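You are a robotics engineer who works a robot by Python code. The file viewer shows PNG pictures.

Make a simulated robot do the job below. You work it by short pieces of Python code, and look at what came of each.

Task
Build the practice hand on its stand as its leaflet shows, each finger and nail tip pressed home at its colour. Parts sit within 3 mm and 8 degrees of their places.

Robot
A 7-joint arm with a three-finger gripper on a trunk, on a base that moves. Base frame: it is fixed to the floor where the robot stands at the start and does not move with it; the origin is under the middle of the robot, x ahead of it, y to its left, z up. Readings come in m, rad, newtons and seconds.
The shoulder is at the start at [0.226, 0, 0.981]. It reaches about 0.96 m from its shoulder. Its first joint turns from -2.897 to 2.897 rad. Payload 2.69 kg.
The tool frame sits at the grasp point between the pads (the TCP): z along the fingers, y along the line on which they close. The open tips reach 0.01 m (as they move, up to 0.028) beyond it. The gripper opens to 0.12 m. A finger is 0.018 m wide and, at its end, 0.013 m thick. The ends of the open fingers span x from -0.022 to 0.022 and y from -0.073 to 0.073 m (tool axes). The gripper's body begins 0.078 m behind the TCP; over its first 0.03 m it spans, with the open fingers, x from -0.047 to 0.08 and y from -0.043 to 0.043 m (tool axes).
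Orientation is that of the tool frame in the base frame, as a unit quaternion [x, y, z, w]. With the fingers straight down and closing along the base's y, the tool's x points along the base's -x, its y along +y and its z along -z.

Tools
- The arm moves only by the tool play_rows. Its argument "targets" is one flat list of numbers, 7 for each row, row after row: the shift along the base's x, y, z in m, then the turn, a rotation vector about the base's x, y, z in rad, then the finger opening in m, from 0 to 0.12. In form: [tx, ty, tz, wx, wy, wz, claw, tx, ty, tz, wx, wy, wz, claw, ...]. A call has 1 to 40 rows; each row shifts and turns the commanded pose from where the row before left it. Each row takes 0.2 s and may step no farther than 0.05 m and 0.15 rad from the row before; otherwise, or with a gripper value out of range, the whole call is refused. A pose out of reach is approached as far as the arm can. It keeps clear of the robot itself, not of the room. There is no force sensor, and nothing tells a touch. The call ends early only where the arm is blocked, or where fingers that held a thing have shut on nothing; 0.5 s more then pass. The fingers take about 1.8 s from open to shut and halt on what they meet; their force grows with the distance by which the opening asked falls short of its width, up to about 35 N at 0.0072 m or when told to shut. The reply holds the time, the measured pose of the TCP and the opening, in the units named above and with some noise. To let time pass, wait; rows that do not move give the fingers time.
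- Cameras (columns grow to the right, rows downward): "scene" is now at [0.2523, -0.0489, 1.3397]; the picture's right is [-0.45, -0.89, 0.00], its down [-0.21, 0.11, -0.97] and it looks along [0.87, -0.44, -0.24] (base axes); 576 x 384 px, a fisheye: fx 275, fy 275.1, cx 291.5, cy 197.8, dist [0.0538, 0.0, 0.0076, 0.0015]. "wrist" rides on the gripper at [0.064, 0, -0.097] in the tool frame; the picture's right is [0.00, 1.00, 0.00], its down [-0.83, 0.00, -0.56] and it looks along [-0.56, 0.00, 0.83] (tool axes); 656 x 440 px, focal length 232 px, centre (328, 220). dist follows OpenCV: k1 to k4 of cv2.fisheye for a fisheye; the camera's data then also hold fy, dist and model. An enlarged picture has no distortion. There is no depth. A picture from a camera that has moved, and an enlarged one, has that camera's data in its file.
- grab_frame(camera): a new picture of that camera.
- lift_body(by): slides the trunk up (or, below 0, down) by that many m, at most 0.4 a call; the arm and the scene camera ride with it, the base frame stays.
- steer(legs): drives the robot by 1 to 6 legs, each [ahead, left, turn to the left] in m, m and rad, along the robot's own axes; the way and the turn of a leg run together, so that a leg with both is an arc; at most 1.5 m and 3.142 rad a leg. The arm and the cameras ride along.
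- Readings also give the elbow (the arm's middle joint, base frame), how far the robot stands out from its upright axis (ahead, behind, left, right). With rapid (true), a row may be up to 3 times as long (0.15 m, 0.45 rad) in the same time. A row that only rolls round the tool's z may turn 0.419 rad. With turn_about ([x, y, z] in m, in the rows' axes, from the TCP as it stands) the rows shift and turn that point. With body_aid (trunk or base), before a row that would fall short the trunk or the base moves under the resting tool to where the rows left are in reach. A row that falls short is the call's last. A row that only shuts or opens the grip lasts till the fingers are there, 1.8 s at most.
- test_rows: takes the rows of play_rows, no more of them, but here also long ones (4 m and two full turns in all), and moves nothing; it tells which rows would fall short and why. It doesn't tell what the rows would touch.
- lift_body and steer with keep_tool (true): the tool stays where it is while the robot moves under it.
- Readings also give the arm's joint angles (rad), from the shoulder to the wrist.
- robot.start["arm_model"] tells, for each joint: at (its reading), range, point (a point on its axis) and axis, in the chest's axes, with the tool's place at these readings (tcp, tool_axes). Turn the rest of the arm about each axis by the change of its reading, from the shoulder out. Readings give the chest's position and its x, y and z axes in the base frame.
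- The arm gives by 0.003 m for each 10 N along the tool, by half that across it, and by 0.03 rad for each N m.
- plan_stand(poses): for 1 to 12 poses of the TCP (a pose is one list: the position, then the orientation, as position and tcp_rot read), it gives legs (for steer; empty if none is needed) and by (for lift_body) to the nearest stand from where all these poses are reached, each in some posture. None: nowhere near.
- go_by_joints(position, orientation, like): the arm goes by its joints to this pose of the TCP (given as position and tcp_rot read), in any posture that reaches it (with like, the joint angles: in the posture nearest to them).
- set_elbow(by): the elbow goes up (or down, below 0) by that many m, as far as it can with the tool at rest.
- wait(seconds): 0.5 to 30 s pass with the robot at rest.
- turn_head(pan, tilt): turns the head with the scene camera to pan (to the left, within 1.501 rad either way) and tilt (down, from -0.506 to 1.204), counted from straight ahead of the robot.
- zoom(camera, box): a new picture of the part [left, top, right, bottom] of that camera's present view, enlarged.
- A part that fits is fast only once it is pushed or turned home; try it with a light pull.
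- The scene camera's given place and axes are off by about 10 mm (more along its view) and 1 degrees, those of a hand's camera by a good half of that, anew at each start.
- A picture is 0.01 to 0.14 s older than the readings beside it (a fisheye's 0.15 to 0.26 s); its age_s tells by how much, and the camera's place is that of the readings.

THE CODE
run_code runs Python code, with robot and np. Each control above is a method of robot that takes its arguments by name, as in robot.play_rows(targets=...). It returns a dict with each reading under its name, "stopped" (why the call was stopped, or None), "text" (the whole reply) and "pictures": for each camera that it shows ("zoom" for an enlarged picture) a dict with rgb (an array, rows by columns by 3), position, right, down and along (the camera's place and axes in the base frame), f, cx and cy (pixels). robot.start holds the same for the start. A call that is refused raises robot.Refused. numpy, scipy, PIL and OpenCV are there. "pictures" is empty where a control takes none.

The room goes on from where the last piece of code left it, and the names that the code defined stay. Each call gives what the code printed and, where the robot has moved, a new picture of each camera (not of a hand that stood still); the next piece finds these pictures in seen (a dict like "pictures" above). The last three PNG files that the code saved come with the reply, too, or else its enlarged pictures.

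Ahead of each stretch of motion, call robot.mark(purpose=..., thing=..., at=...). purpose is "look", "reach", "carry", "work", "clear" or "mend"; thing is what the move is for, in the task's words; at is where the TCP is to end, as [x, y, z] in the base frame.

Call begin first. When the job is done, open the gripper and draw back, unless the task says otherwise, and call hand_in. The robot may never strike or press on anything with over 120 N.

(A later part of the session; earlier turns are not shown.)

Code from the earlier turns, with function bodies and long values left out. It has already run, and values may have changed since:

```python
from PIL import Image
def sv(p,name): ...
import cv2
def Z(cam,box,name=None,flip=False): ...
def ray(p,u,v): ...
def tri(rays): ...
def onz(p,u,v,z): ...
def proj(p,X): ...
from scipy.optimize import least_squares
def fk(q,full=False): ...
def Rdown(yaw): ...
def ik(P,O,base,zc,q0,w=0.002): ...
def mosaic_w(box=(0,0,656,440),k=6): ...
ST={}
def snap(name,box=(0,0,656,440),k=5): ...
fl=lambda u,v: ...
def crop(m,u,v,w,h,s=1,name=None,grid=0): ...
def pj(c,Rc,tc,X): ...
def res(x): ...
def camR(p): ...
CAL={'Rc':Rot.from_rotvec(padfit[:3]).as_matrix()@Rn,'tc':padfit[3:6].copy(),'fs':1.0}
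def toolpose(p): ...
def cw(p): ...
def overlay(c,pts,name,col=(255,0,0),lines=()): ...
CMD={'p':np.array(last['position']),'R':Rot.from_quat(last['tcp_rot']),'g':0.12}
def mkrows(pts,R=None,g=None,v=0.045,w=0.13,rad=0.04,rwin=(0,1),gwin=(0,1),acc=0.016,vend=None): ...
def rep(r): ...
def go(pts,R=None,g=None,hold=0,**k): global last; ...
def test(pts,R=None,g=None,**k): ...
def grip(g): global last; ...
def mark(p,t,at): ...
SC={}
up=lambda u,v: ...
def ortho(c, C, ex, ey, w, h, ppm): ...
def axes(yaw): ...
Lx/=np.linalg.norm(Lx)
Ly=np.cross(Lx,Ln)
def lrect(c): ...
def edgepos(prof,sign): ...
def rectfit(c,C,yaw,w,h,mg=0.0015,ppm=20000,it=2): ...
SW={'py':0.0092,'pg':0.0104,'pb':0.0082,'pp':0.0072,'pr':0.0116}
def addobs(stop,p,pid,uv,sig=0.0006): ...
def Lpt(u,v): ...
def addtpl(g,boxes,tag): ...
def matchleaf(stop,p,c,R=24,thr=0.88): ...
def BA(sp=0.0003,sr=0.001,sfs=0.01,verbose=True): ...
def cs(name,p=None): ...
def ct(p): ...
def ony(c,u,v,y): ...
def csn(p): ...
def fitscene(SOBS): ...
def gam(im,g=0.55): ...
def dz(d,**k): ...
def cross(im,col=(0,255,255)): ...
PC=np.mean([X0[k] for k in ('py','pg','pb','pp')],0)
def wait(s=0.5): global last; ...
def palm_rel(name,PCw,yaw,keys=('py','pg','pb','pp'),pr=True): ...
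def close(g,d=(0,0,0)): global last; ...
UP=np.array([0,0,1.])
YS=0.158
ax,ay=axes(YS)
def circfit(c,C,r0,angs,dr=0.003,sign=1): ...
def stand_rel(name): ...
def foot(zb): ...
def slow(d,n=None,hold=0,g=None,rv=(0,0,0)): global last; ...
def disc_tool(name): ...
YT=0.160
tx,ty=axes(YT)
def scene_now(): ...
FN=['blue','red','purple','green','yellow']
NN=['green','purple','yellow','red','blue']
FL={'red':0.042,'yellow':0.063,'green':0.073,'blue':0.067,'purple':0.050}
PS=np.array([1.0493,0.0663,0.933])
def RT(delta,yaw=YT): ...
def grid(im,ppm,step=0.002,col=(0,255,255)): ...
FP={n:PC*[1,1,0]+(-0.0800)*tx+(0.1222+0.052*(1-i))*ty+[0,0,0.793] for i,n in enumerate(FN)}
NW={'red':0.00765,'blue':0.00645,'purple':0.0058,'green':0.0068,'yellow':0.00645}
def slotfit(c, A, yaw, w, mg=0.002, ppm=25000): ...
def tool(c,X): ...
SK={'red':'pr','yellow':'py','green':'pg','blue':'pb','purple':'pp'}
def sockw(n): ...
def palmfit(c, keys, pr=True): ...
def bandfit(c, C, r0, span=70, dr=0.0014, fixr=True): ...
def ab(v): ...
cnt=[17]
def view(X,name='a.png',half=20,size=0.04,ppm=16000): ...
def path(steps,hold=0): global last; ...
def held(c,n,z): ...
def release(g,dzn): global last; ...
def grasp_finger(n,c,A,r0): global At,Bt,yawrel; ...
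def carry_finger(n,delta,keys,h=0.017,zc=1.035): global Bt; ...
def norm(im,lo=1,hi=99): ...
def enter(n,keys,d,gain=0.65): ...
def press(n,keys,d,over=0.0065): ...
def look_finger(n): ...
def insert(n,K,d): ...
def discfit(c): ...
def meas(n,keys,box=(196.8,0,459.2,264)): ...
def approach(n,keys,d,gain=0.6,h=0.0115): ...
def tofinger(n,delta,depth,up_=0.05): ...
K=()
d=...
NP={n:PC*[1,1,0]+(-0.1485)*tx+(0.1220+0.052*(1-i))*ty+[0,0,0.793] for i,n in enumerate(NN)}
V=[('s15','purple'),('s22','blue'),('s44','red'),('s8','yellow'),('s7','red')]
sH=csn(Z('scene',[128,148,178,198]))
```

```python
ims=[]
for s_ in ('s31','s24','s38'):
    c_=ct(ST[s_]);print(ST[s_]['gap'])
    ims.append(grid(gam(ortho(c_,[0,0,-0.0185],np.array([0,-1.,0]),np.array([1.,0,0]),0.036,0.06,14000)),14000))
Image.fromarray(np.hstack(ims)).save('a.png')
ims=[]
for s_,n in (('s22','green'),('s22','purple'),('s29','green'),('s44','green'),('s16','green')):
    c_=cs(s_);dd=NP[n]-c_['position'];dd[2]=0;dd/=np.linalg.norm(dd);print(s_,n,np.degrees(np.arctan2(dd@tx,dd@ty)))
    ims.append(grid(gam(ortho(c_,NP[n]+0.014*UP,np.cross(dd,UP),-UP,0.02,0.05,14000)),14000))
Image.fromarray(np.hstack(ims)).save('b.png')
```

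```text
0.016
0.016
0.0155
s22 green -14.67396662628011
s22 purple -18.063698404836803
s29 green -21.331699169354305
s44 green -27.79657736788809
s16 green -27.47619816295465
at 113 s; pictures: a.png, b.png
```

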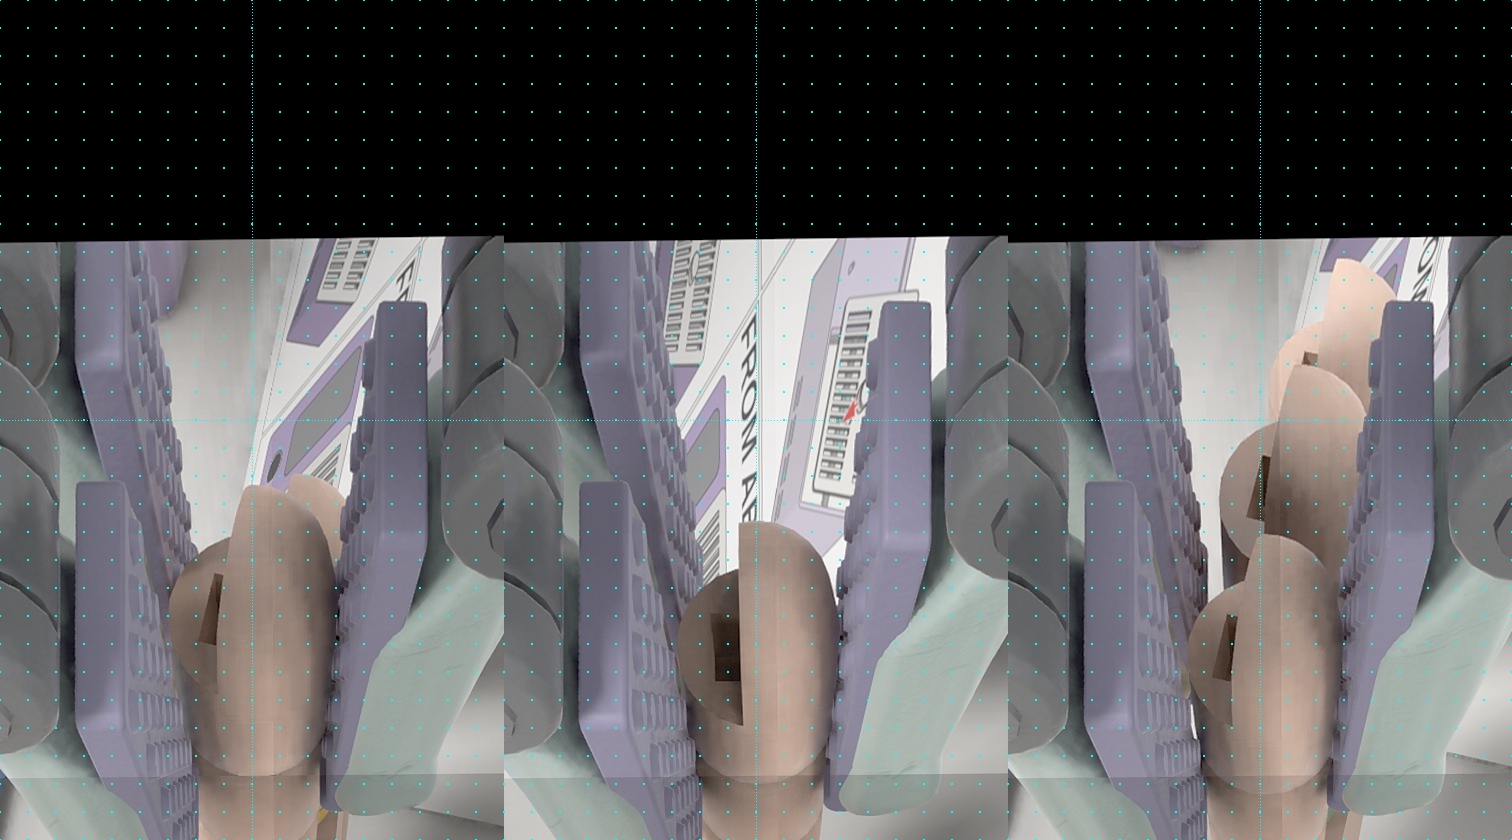

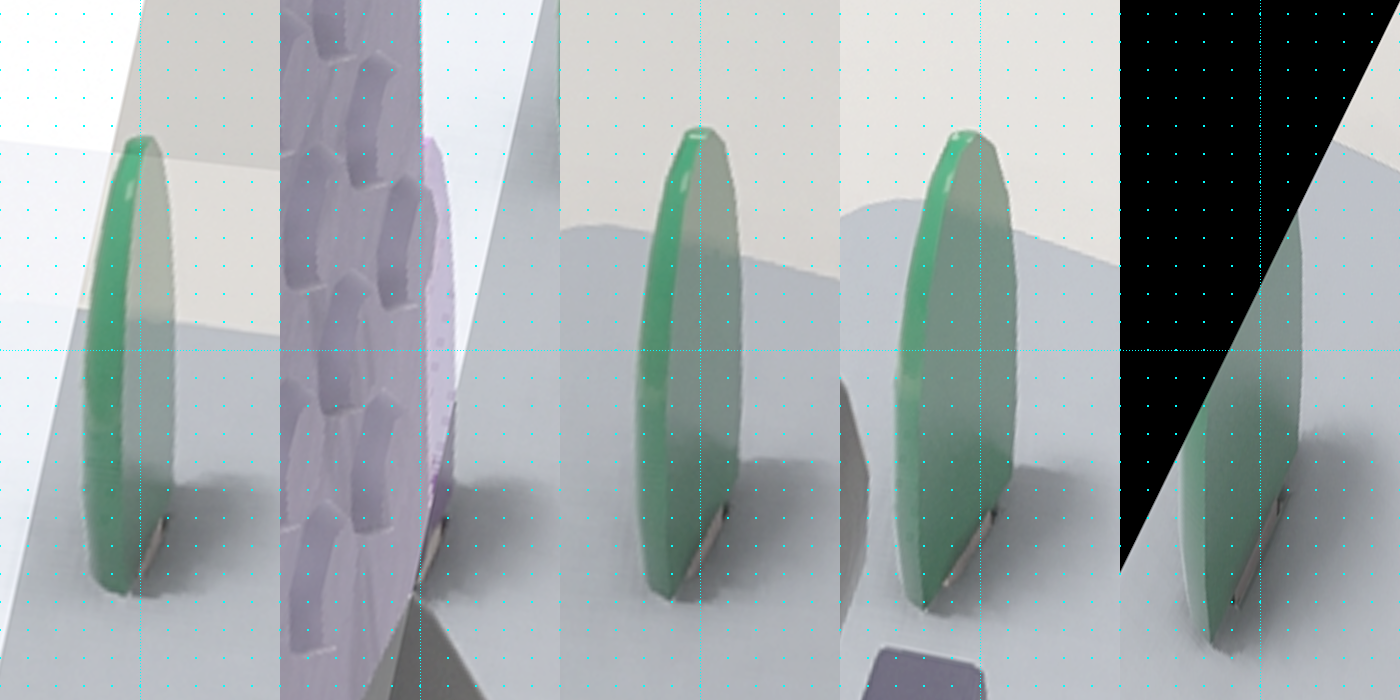

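```python
mark('clear','purple finger',CMD['p']+0.04*UP-0.04*ay)
release(0.026,-0.003)
HW={n:SW[SK[n]] for n in FN}
def trayfit(c):
    ob=[]
    for n in FN:
        uv=proj(c,FP[n]);H,W=c['rgb'].shape[:2]
        if not(60<uv[0]<W-60 and 90<uv[1]<H-60):continue
        try:C,w,h,g=rectfit(c,FP[n],YT,HW[n]+0.0005,0.007,0.003)
        except Exception: continue
        print('  hole',n,ab(C-FP[n]).round(2),round(w*1e3,2),round(h*1e3,2),round(g,1))
def shot(box=(0,0,656,440)):
    cnt[0]+=1;name='s%d'%cnt[0];snap(name,box);print(name);return cs(name)
def tonail(n,off,up_=0.04,side=0.035):
    R=RT(0);G=NP[n]+0.0006*UP-R.as_matrix()@[off,-0.0023,0.0405]+[0.001,-0.0003,0.0007]
    mark('reach',n+' nail tip',G);p=CMD['p']+side*CMD['R'].as_matrix()[:,0]+up_*UP
    pts=[p,[0.96,min(p[1]-0.03,0.03),p[2]],[G[0],G[1],0.93],G]
    go(pts,R,0.018,hold=2,rad=0.035,rwin=(0.2,0.8),gwin=(0.25,1),acc=0.014)
    c=shot();trayfit(c);return c
c=tonail('red',0.0055)
Image.fromarray(c['rgb'][::-1,::-1][800:2200,1100:2700]).save('a.png')
```

```text
t 114.2 stop None pos [1.0558, 0.0348, 0.9913] err mm [-0.2  0.8  0.3] rot err [-0.0022  0.0039  0.0025] gap 0.0261 q [-0.845, 1.888, 1.344, 1.101, 1.374, 1.911, 0.838] chest z 0.9801
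t 118.5 stop None pos [0.798, -0.3953, 0.8358] err mm [1. 1. 1.] rot err [-0.0013 -0.0015 -0.0043] gap 0.0177 q [-0.354, 1.848, 1.489, 2.049, 1.285, 1.511, -0.284] chest z 0.9796
s51
  hole blue [-1.72  0.66  0.  ] 7.73 8.14 0.0
  hole red [0.27 0.11 0.  ] 11.41 7.97 -0.0
  hole purple [-0.29 -0.61  0.  ] 8.16 7.29 4.2
  hole green [-0.35  0.13  0.  ] 10.21 7.36 0.1
  hole yellow [-0.41 -0.21  0.  ] 10.1 7.43 6.3
at 118 s; pictures: scene, wrist, a.png
```

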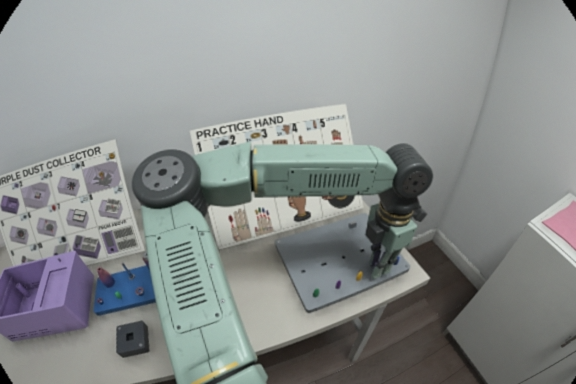

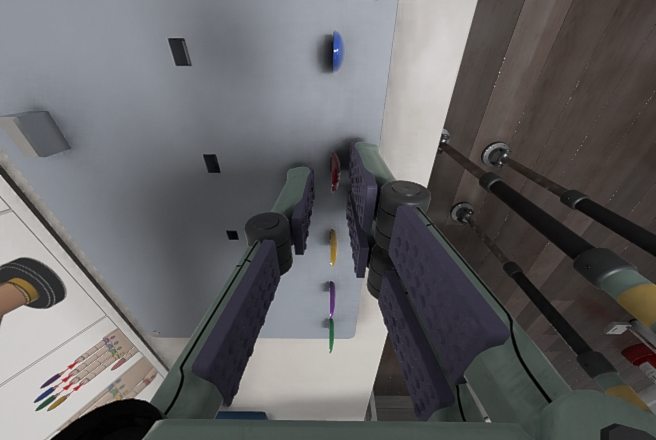

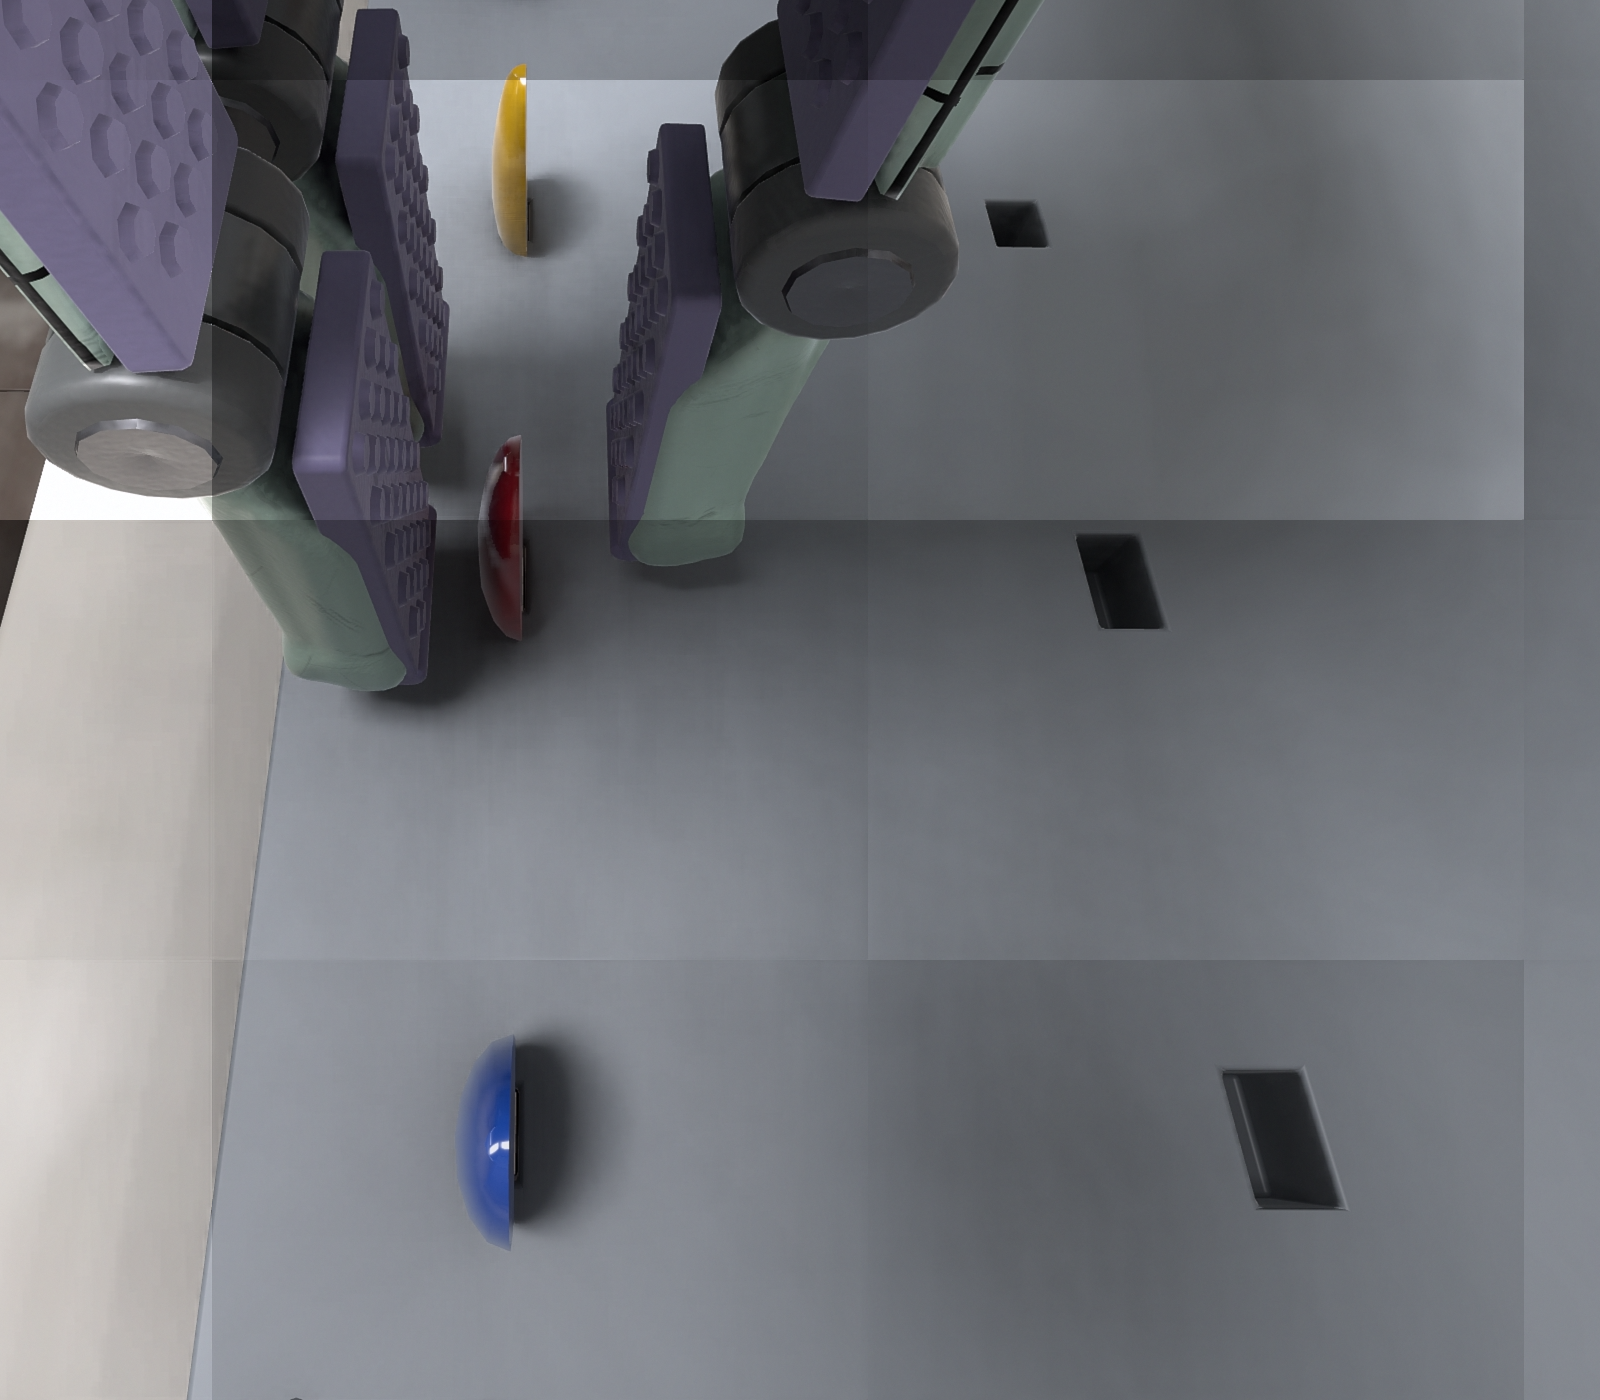

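```python
def holefit(c,n):
    C=FP[n].copy();w=HW[n]+0.001;h=0.0074
    # hole rim, with the tile's brightness evened out by using short margins twice
    C,w_,h_,g=rectfit(c,C,YT,w,h,0.0018);return C,w_,h_,g
def trayfit(c,pr=True):
    ob=[]
    for n in FN:
        uv=proj(c,FP[n]);H,W=c['rgb'].shape[:2]
        if not(60<uv[0]<W-60 and 90<uv[1]<H-60):continue
        try:C,w,h,g=holefit(c,n)
        except Exception: continue
        ok=abs(w-HW[n]-0.00095)<0.0003 and abs(h-0.00737)<0.00025 and g>1
        if pr:print('  hole',n,ab(C-FP[n]).round(2),round(w*1e3,2),round(h*1e3,2),round(g,1),ok)
        if ok:ob.append((n,proj(c,C)))
    s=least_squares(lambda x:np.r_[np.concatenate([(proj(c,FP[n]+x)-uv)/0.5 for n,uv in ob]),x[2]/0.0008],np.zeros(3),x_scale=0.001)
    print('tray shift',ab(s.x).round(2),s.fun.round(1));return s.x
def tview(c,z,name=None,x0=0.004,w=0.016,h=0.036,ppm=25000,g=0.6):
    # tool-frame view on the plane z: picture right = -y (toward the back pad), down = +x (toward the camera)
    cc=dict(c);cc['position']=CAL['tc'];cc['right'],cc['down'],cc['along']=CAL['Rc'].T
    im=grid(gam(ortho(cc,[x0,0,z],np.array([0,-1.,0]),np.array([1.,0,0]),w,h,ppm),g),ppm)
    if name:Image.fromarray(im).save(name)
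    return im
sh=trayfit(c);Nt=tool(c,NP['red']+sh+0.0006*UP);print('nail base back centre in tool',Nt*1e3)
Image.fromarray(np.hstack([tview(c,Nt[2]),tview(c,Nt[2]-0.0135),tview(c,Nt[2]-0.029),tview(c,Nt[2]-0.0135,x0=0.056)])).save('a.png')
cc=ct(ST['s51'])
for uv,x in [((427,683),0.022),((612,558),0.009),((607,402),-0.009)]:
    o,dd=ray(cc,3280-1100-uv[0],2200-800-uv[1]);print(o+dd*(x-o[0])/dd[0])
```

```text
hole blue [-0.76  0.2   0.  ] 8.66 6.23 0.0 False
  hole red [0.63 0.12 0.  ] 13.5 8.6 -0.0 False
  hole purple [-0.29 -0.61  0.  ] 8.16 7.29 4.2 True
  hole green [-0.35  0.47  0.  ] 13.04 7.36 3.8 False
  hole yellow [-0.41 -0.21  0.  ] 10.1 7.43 6.3 True
tray shift [-0.1  -0.22 -0.53] [ 1.1 -0.2 -0.7  0.2 -0.7]
nail base back centre in tool [ 5.8041  0.0801 41.3849]
[0.022  0.0091 0.0279]
[ 0.009  -0.0092  0.0281]
[-0.009  -0.0091  0.0272]
at 118 s; pictures: a.png
```

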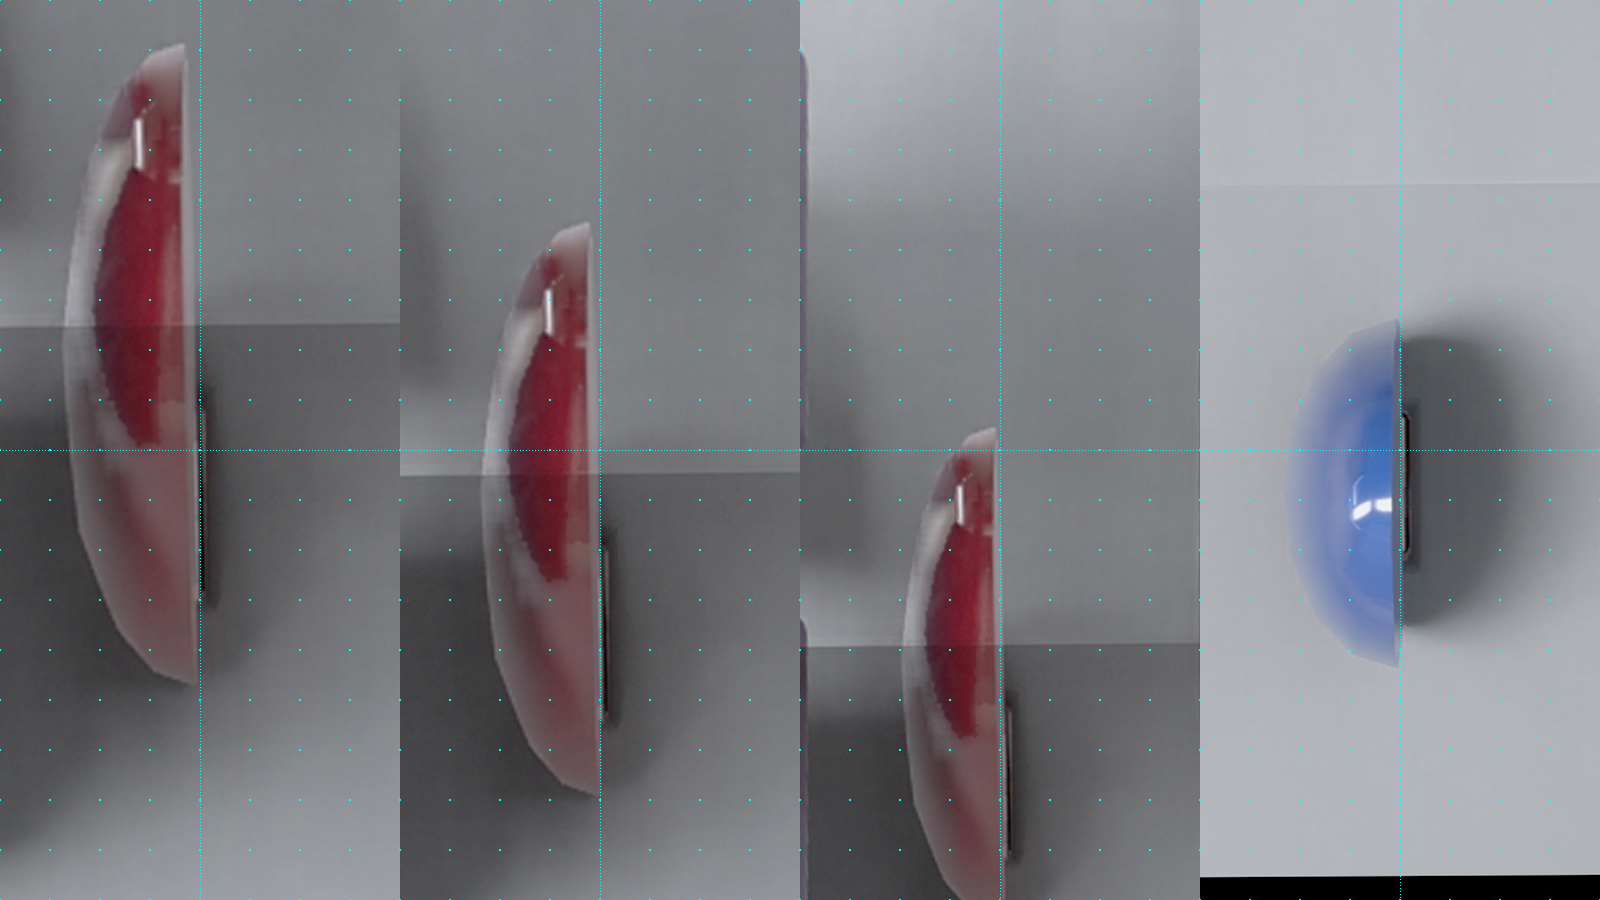

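```python
def nailpos(c,n,pr=False):
    sh=trayfit(c,pr);Nt=tool(c,NP[n]+sh+0.0006*UP-0.0001*tx);print('nail in tool',(Nt*1e3).round(2));return Nt
def centre(n,Nt,off,gain=0.7,zt=0.0403):
    e=Nt-[off,-0.00225,zt];e[0]*=0.7;slow(CMD['R'].as_matrix()@(gain*e),2,hold=1,g=0.012)
    c=shot((65.6,0,459.2,264));return nailpos(c,n),c
Nt,c=centre('red',Nt,0.0055)
Image.fromarray(np.hstack([tview(c,Nt[2]),tview(c,Nt[2]-0.029)])).save('a.png')
```

```text
t 119.4 stop None pos [0.7955, -0.3965, 0.8349] err mm [0.1 0.2 0.9] rot err [-0.0013 -0.0015 -0.0043] gap 0.0118 q [-0.353, 1.848, 1.489, 2.054, 1.286, 1.51, -0.293] chest z 0.9796
s52
tray shift [ 0.34  0.28 -0.56] [ 0.5 -0.1 -0.3  0.1 -0.7]
nail in tool [ 5.48 -2.46 40.42]
at 119 s; pictures: scene, wrist, a.png
```

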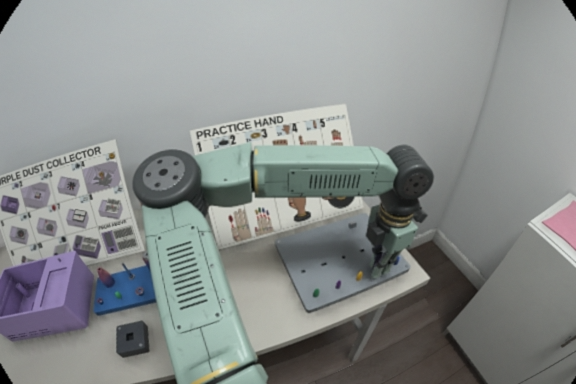

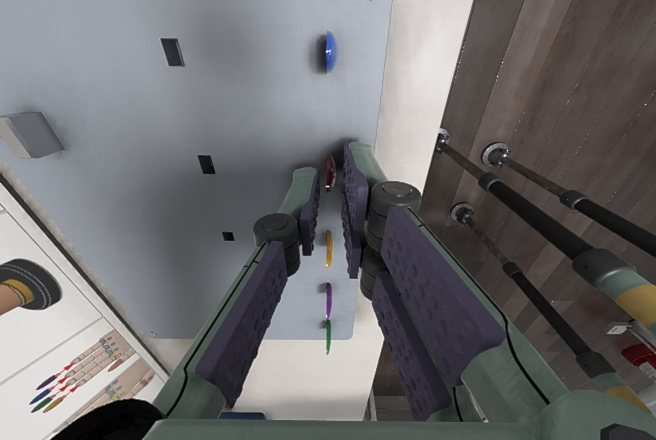

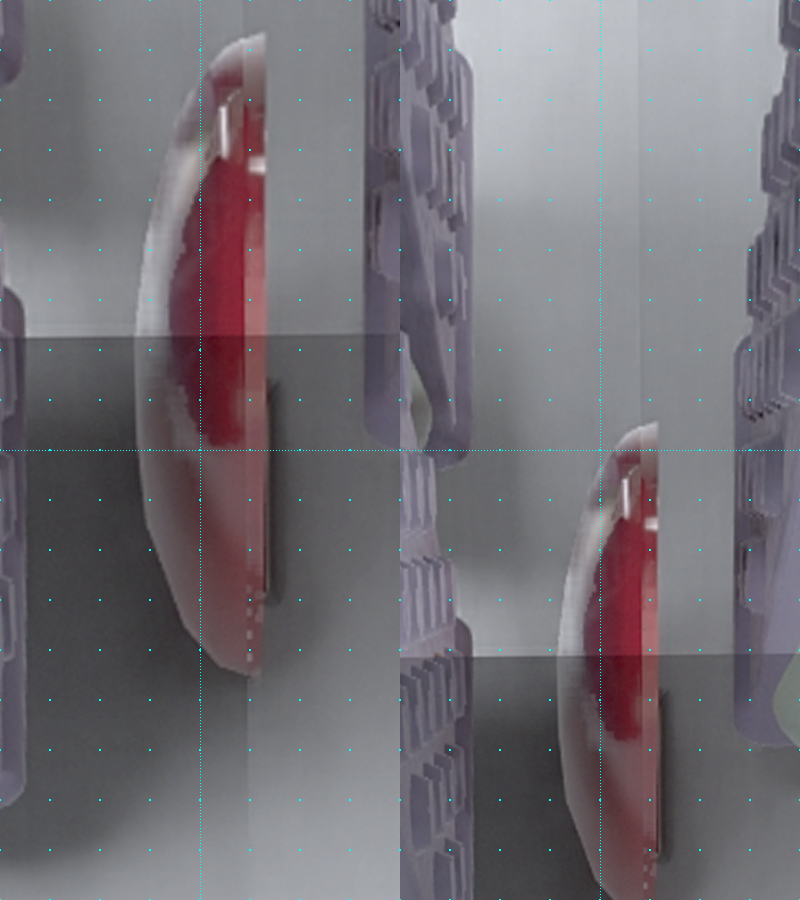

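```python
close(0.0)
c=shot((131.2,0,393.6,264));Nt=nailpos(c,'red')
Image.fromarray(np.hstack([tview(c,Nt[2]),tview(c,0.027,x0=0.008),tview(c,Nt[2]-0.029)])).save('a.png')
Z('wrist',[262.4,130,393.6,290],'b.png')
```

```text
t 120.4 stop None pos [0.7955, -0.3965, 0.8349] err mm [0.1 0.2 0.9] rot err [-0.0013 -0.0015 -0.0043] gap 0.0045 q [-0.353, 1.848, 1.489, 2.054, 1.286, 1.51, -0.293] chest z 0.9796
s53
tray shift [ 0.41  0.35 -0.58] [ 0.6 -0.3  0.   0.3 -0.4 -0.  -0.7]
nail in tool [ 5.49 -2.42 40.45]
at 120 s; pictures: scene, wrist, a.png, b.png
```

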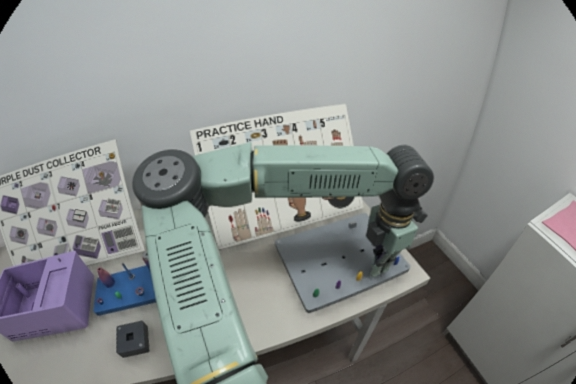

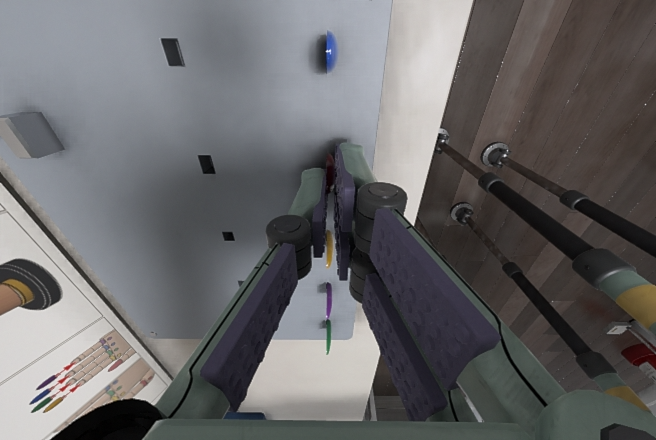

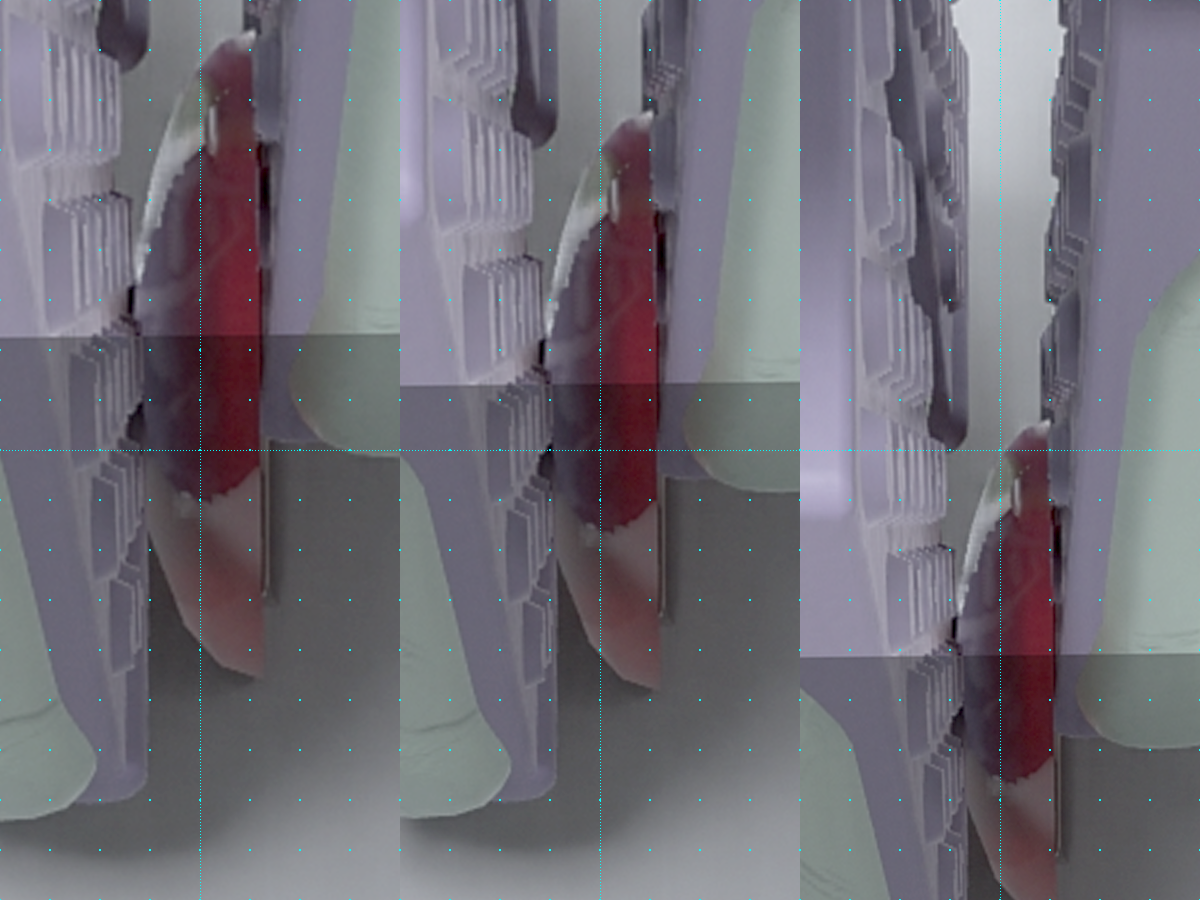

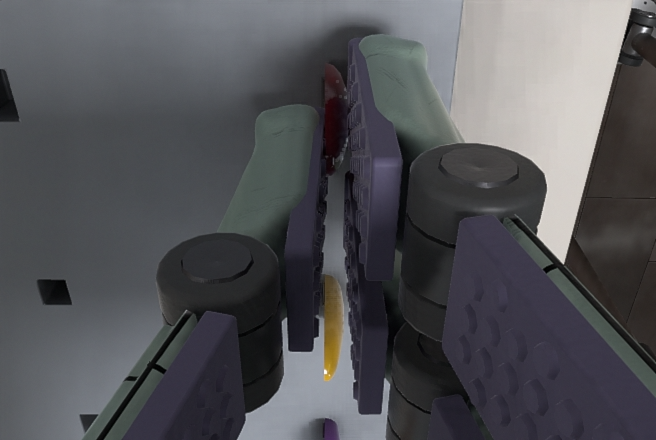

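```python
def wall(n): return sockw(n)+FL[n]*UP-0.00165*ax
def measn(n,slots):
    c=shot((131.2,0,524.8,264));t,R=c['T']
    D,e=discfit(c);sd=D+0.1366*UP+0.0001*ay-PS;print('  disc shift',ab(sd).round(2),round(e*1e3,3))
    if e>0.0001 or np.abs(sd).max()>0.004: sd=np.zeros(3);print('  disc bad')
    ss={}
    for k in slots:
        X=sockw(k)+FL[k]*UP+sd
        try: A,w,y,g=slotfit(c,X,YS,NW[k],mg=0.0015)
        except Exception: continue
        ok=abs(w-NW[k])<0.0003 and g>0.8;print('  slot',k,ab(A-X).round(2),round(w*1e3,2),round(y,3),round(g,1),ok)
        if ok:ss[k]=A-X
    sh=sd+(ss[n] if n in ss else np.mean(list(ss.values()),0)*(0.65 if n=='red' else 1) if ss else 0)
    d=wall(n)+sh-(t+R@Nt);print('wall - nail',ab(d).round(2));return d,c
def shown(n,c,name='a.png'):
    a=view(wall(n)+0.008*UP,None,size=0.036,ppm=20000)
    b=[cv2.resize(tview(c,z,x0=Nt[0]+0.004),None,fx=0.8,fy=0.8,interpolation=cv2.INTER_AREA) for z in (Nt[2],Nt[2]+0.0065)]
    Image.fromarray(np.hstack([a]+b)).save(name)
def carry_nail(n,side,zt):
    R=RT(0,YS+0.002);S=wall(n)+[0.0003,-0.0002,0]-R.as_matrix()@Nt;p=CMD['p'].copy()
    mark('carry',n+' nail tip',S);Hh=S-0.003*ax
    pts=[[p[0],p[1],0.93],[0.93,-0.02,S[2]+zt+0.005],Hh-0.035*ax+side*ay+zt*UP,Hh+zt*UP,Hh+0.012*UP]
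    print(robot.test_rows(targets=mkrows(pts,R,rad=0.05,acc=0.011)[0])['text'])
    go(pts,R,rad=0.05,acc=0.011,hold=2)
carry_nail('red',0.0,0.04)
d,c=measn('red',('yellow','green'));shown('red',c)
Image.fromarray(c['rgb'][::-1,::-1]).resize((984,660)).save('b.png')
```

```text
every row is in reach
t 125.1 stop None pos [1.0339, 0.1291, 0.9772] err mm [ 1.6 -0.6 -0.7] rot err [-0.0013 -0.0015 -0.0043] gap 0.0045 q [-0.99, 1.887, 1.386, 1.077, 1.367, 1.878, 1.265] chest z 0.98
s54
code16:15: RuntimeWarning: invalid value encountered in scalar divide
  w=g[a:b+1]-0.4*g[i];return (w*np.arange(a,b+1)).sum()/w.sum()+0.5,g[i]
Traceback (most recent call last):
  File "code73", line 27, in <module>
    d,c=measn('red',('yellow','green'));shown('red',c)
        ~~~~~^^^^^^^^^^^^^^^^^^^^^^^^^^
  File "code73", line 5, in measn
    D,e=discfit(c);sd=D+0.1366*UP+0.0001*ay-PS;print('  disc shift',ab(sd).round(2),round(e*1e3,3))
        ~~~~~~~^^^
  File "code58", line 3, in discfit
    d,e=circfit(c,[PS[0],PS[1],0.7955],0.055,np.radians(np.r_[np.arange(-200,-125,4),np.arange(-50,40,4)]),dr=0.004)
        ~~~~~~~^^^^^^^^^^^^^^^^^^^^^^^^^^^^^^^^^^^^^^^^^^^^^^^^^^^^^^^^^^^^^^^^^^^^^^^^^^^^^^^^^^^^^^^^^^^^^^^^^^^^^
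  File "code35", line 10, in circfit
    P=np.array(P);s=least_squares(lambda x:np.linalg.norm(P-x[:2],axis=1)-x[2],[C[0],C[1],r0],loss='cauchy',f_scale=0.0001);return s.x,np.median(np.abs(s.fun))
                    ~~~~~~~~~~~~~^^^^^^^^^^^^^^^^^^^^^^^^^^^^^^^^^^^^^^^^^^^^^^^^^^^^^^^^^^^^^^^^^^^^^^^^^^^^^^^^^^^^^^^^^^
ValueError: Residuals are not finite in the initial point.
at 125 s; pictures: scene, wrist, 830_zoom.png, 831_zoom.png, 832_zoom.png
```

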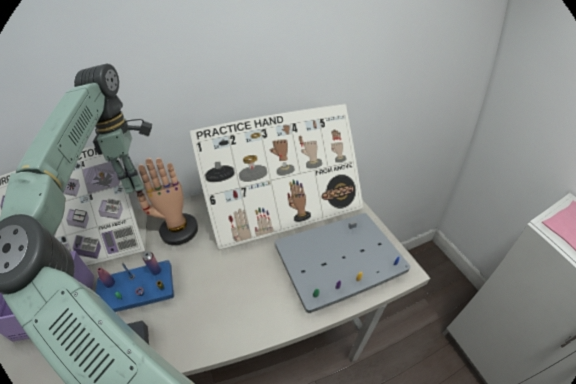

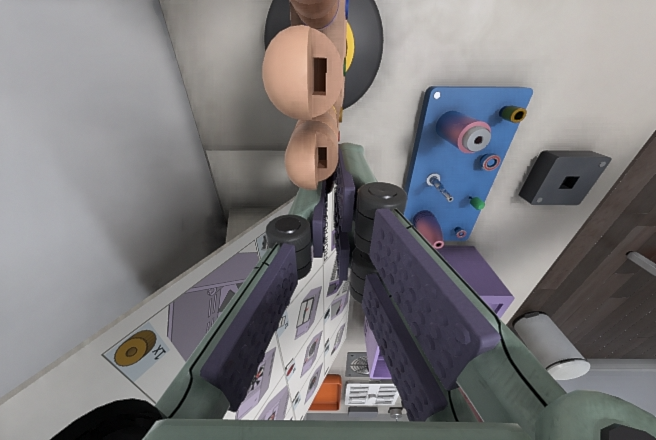

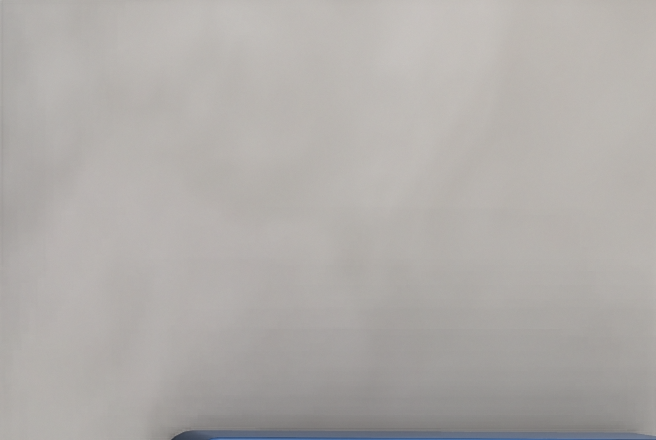

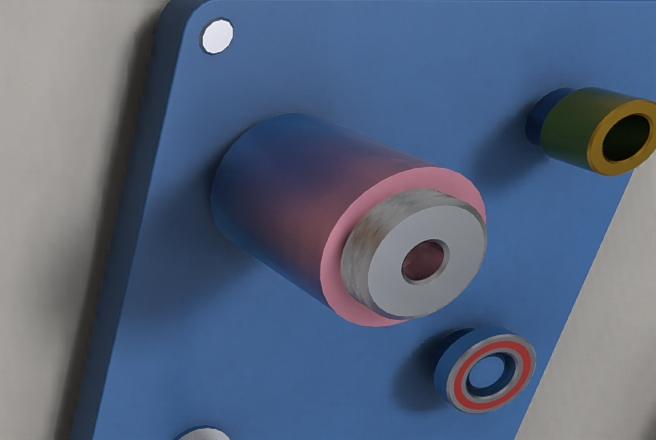

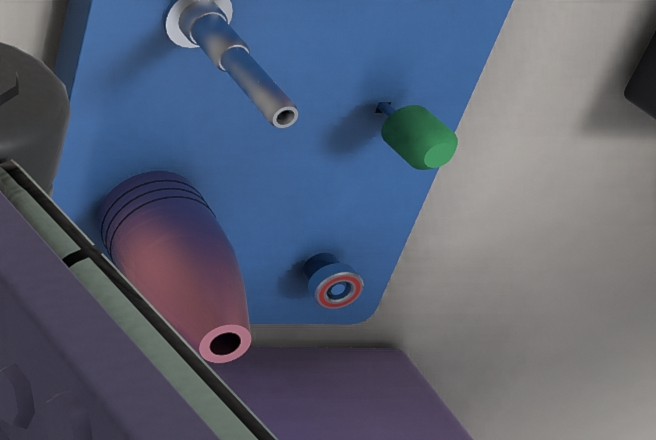

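```python
def discfit(c):
    C=np.array([PS[0],PS[1],0.7955]);P=[];H,W=c['rgb'].shape[:2]
    for a in np.radians(np.arange(0,360,3)):
        e=np.array([np.cos(a),np.sin(a),0]);u,v=proj(c,C+0.0595*e)
        if not(3<u<W-3 and 3<v<H-3):continue
        im3=ortho(c,C+0.055*e,e,np.cross(UP,e),0.008,0.001,20000).astype(float).mean(0);im=im3.mean(1)
        if im[:10].mean()>0.65*im[-10:].mean() or np.abs(im3[:,0]-im3[:,2]).max()>22 or np.abs(im3[-10:,1]-im3[-10:,0]).mean()>6:continue
        u,g=edgepos(im,1);P.append((C+(0.051+u/20000)*e)[:2])
    if len(P)<12: return C,1
    P=np.array(P);f=lambda x:np.linalg.norm(P-x[:2],axis=1)-x[2]
    s=least_squares(f,[C[0],C[1],0.055],loss='soft_l1',f_scale=0.0001,x_scale=0.001);s=least_squares(f,s.x,loss='cauchy',f_scale=0.00008,x_scale=0.001);d=s.x
    o=c['position'];k=0.0550/d[2];return o+(np.array([d[0],d[1],0.7955])-o)*k,np.median(np.abs(s.fun))
d,c=measn('red',('yellow','green'));shown('red',c)
```

```text
s55
  disc shift [0.65 0.05 0.14] 0.028
  slot yellow [-0.28 -0.36  0.  ] 6.63 0.166 11.5 True
  slot green [-0.09  0.22  0.  ] 6.96 0.134 15.6 True
wall - nail [  2.62   2.18 -12.42]
at 125 s; pictures: a.png
```

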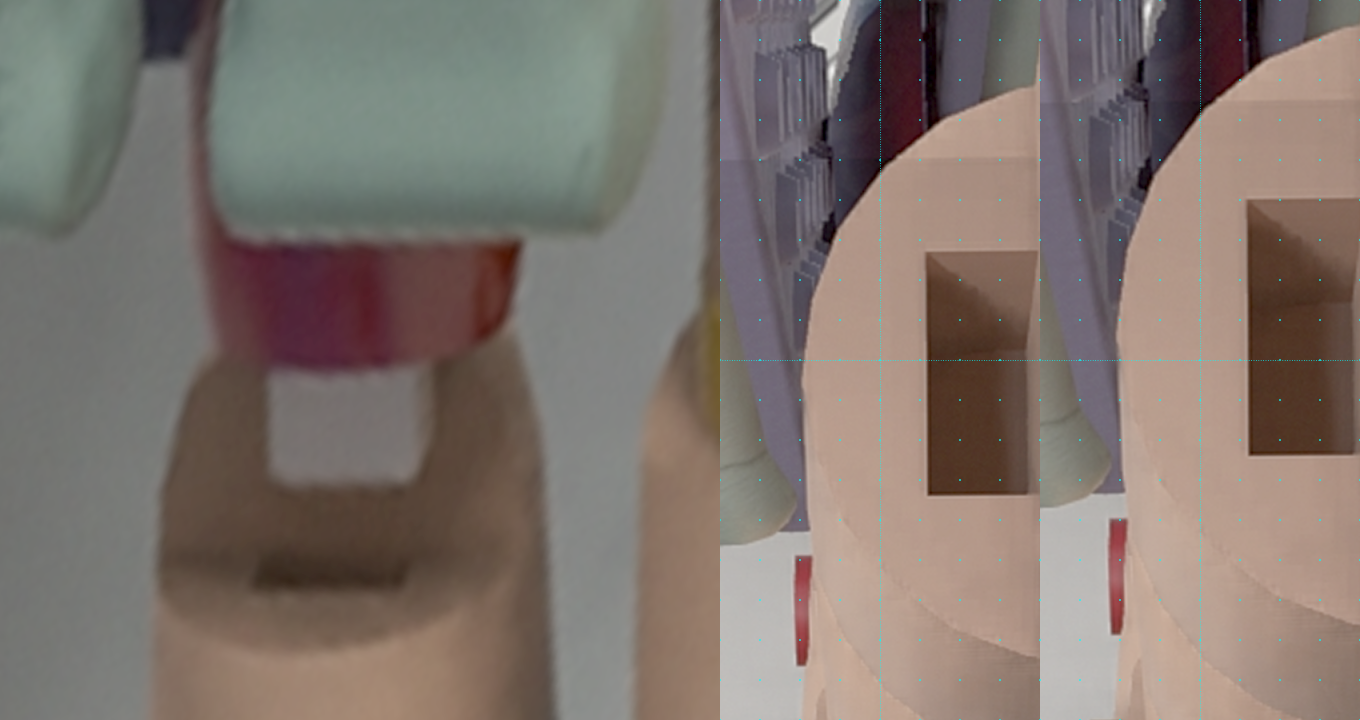

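```python
slow(0.0024*ax+0.0012*ay-0.0035*UP,4,hold=2)
d,c=measn('red',('yellow','green'));shown('red',c)
```

```text
t 126.4 stop None pos [1.0346, 0.1306, 0.9737] err mm [ 0.1 -0.6 -0.7] rot err [-0.0013 -0.0015 -0.0043] gap 0.0045 q [-0.988, 1.881, 1.391, 1.073, 1.372, 1.871, 1.269] chest z 0.9801
s56
  disc shift [ 0.87  0.68 -1.27] 0.026
  slot yellow [-0.11 -0.26  0.  ] 6.63 0.175 11.8 True
  slot green [0.02 0.31 0.  ] 6.96 0.131 18.0 True
wall - nail [ 0.92  0.5  -7.97]
at 126 s; pictures: scene, wrist, a.png
```

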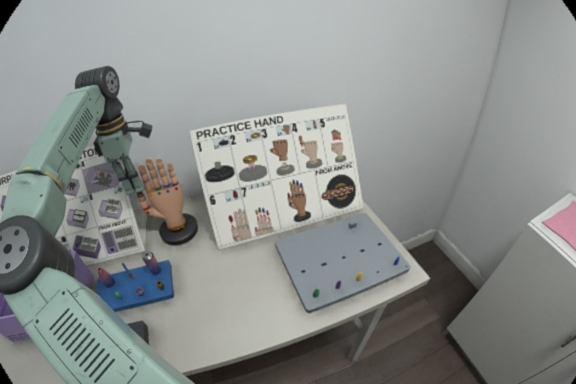

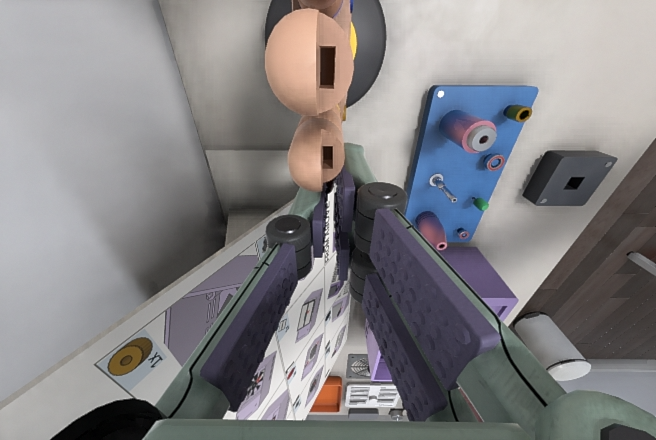

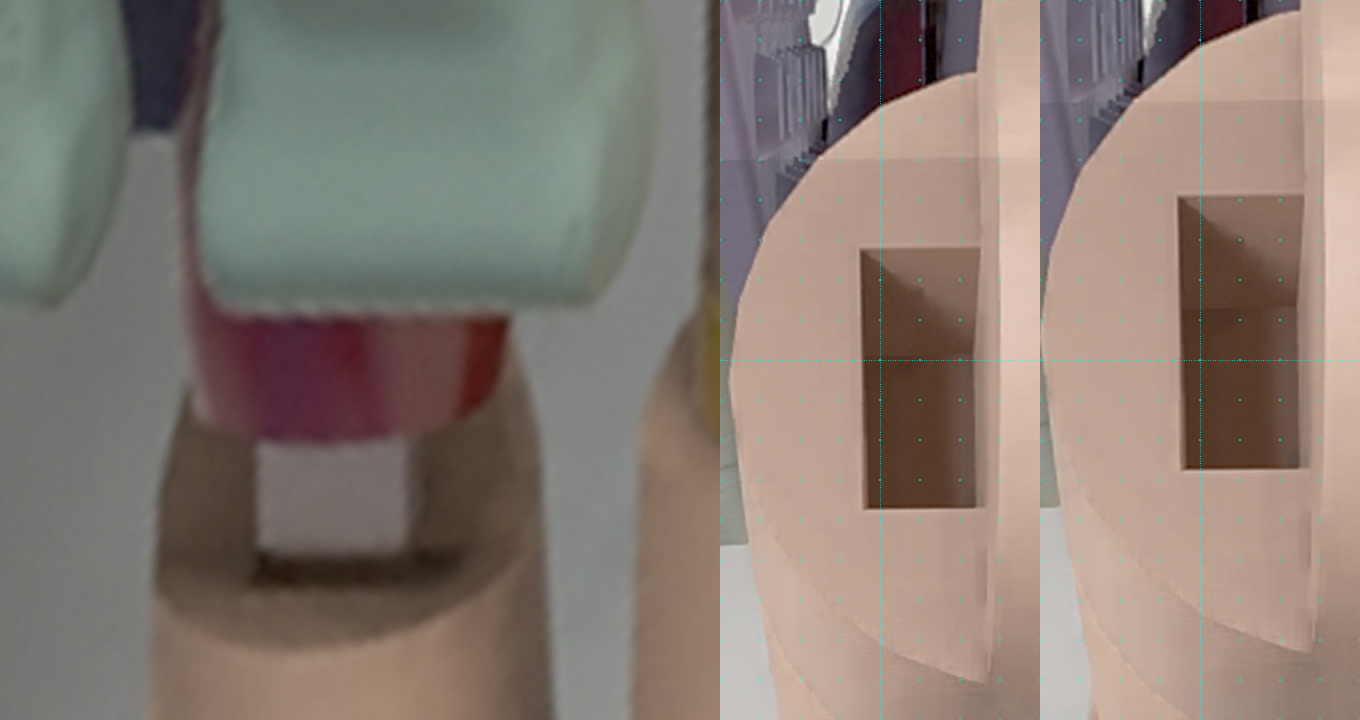

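```python
mark('work','red nail tip',CMD['p']+d)
cor=0.001*ax+0.0003*ay
path([cor/2-0.0002*UP,cor/2-0.0003*UP,-0.001*UP,-0.0012*UP,-0.0013*UP],hold=2)
d,c=measn('red',('yellow','green'));shown('red',c)
```

```text
t 127.9 stop None pos [1.0349, 0.1314, 0.9708] err mm [-0.5 -0.3  0.4] rot err [-0.0013 -0.0015 -0.0043] gap 0.0045 q [-0.99, 1.878, 1.393, 1.075, 1.374, 1.868, 1.271] chest z 0.9801
s57
  disc shift [ 0.2   0.38 -0.68] 0.03
  slot yellow [-0.   -0.08  0.  ] 6.64 0.171 11.1 True
  slot green [0.11 0.52 0.  ] 6.97 0.131 17.5 True
wall - nail [ 0.47 -0.19 -5.44]
at 128 s; pictures: scene, wrist, a.png
```

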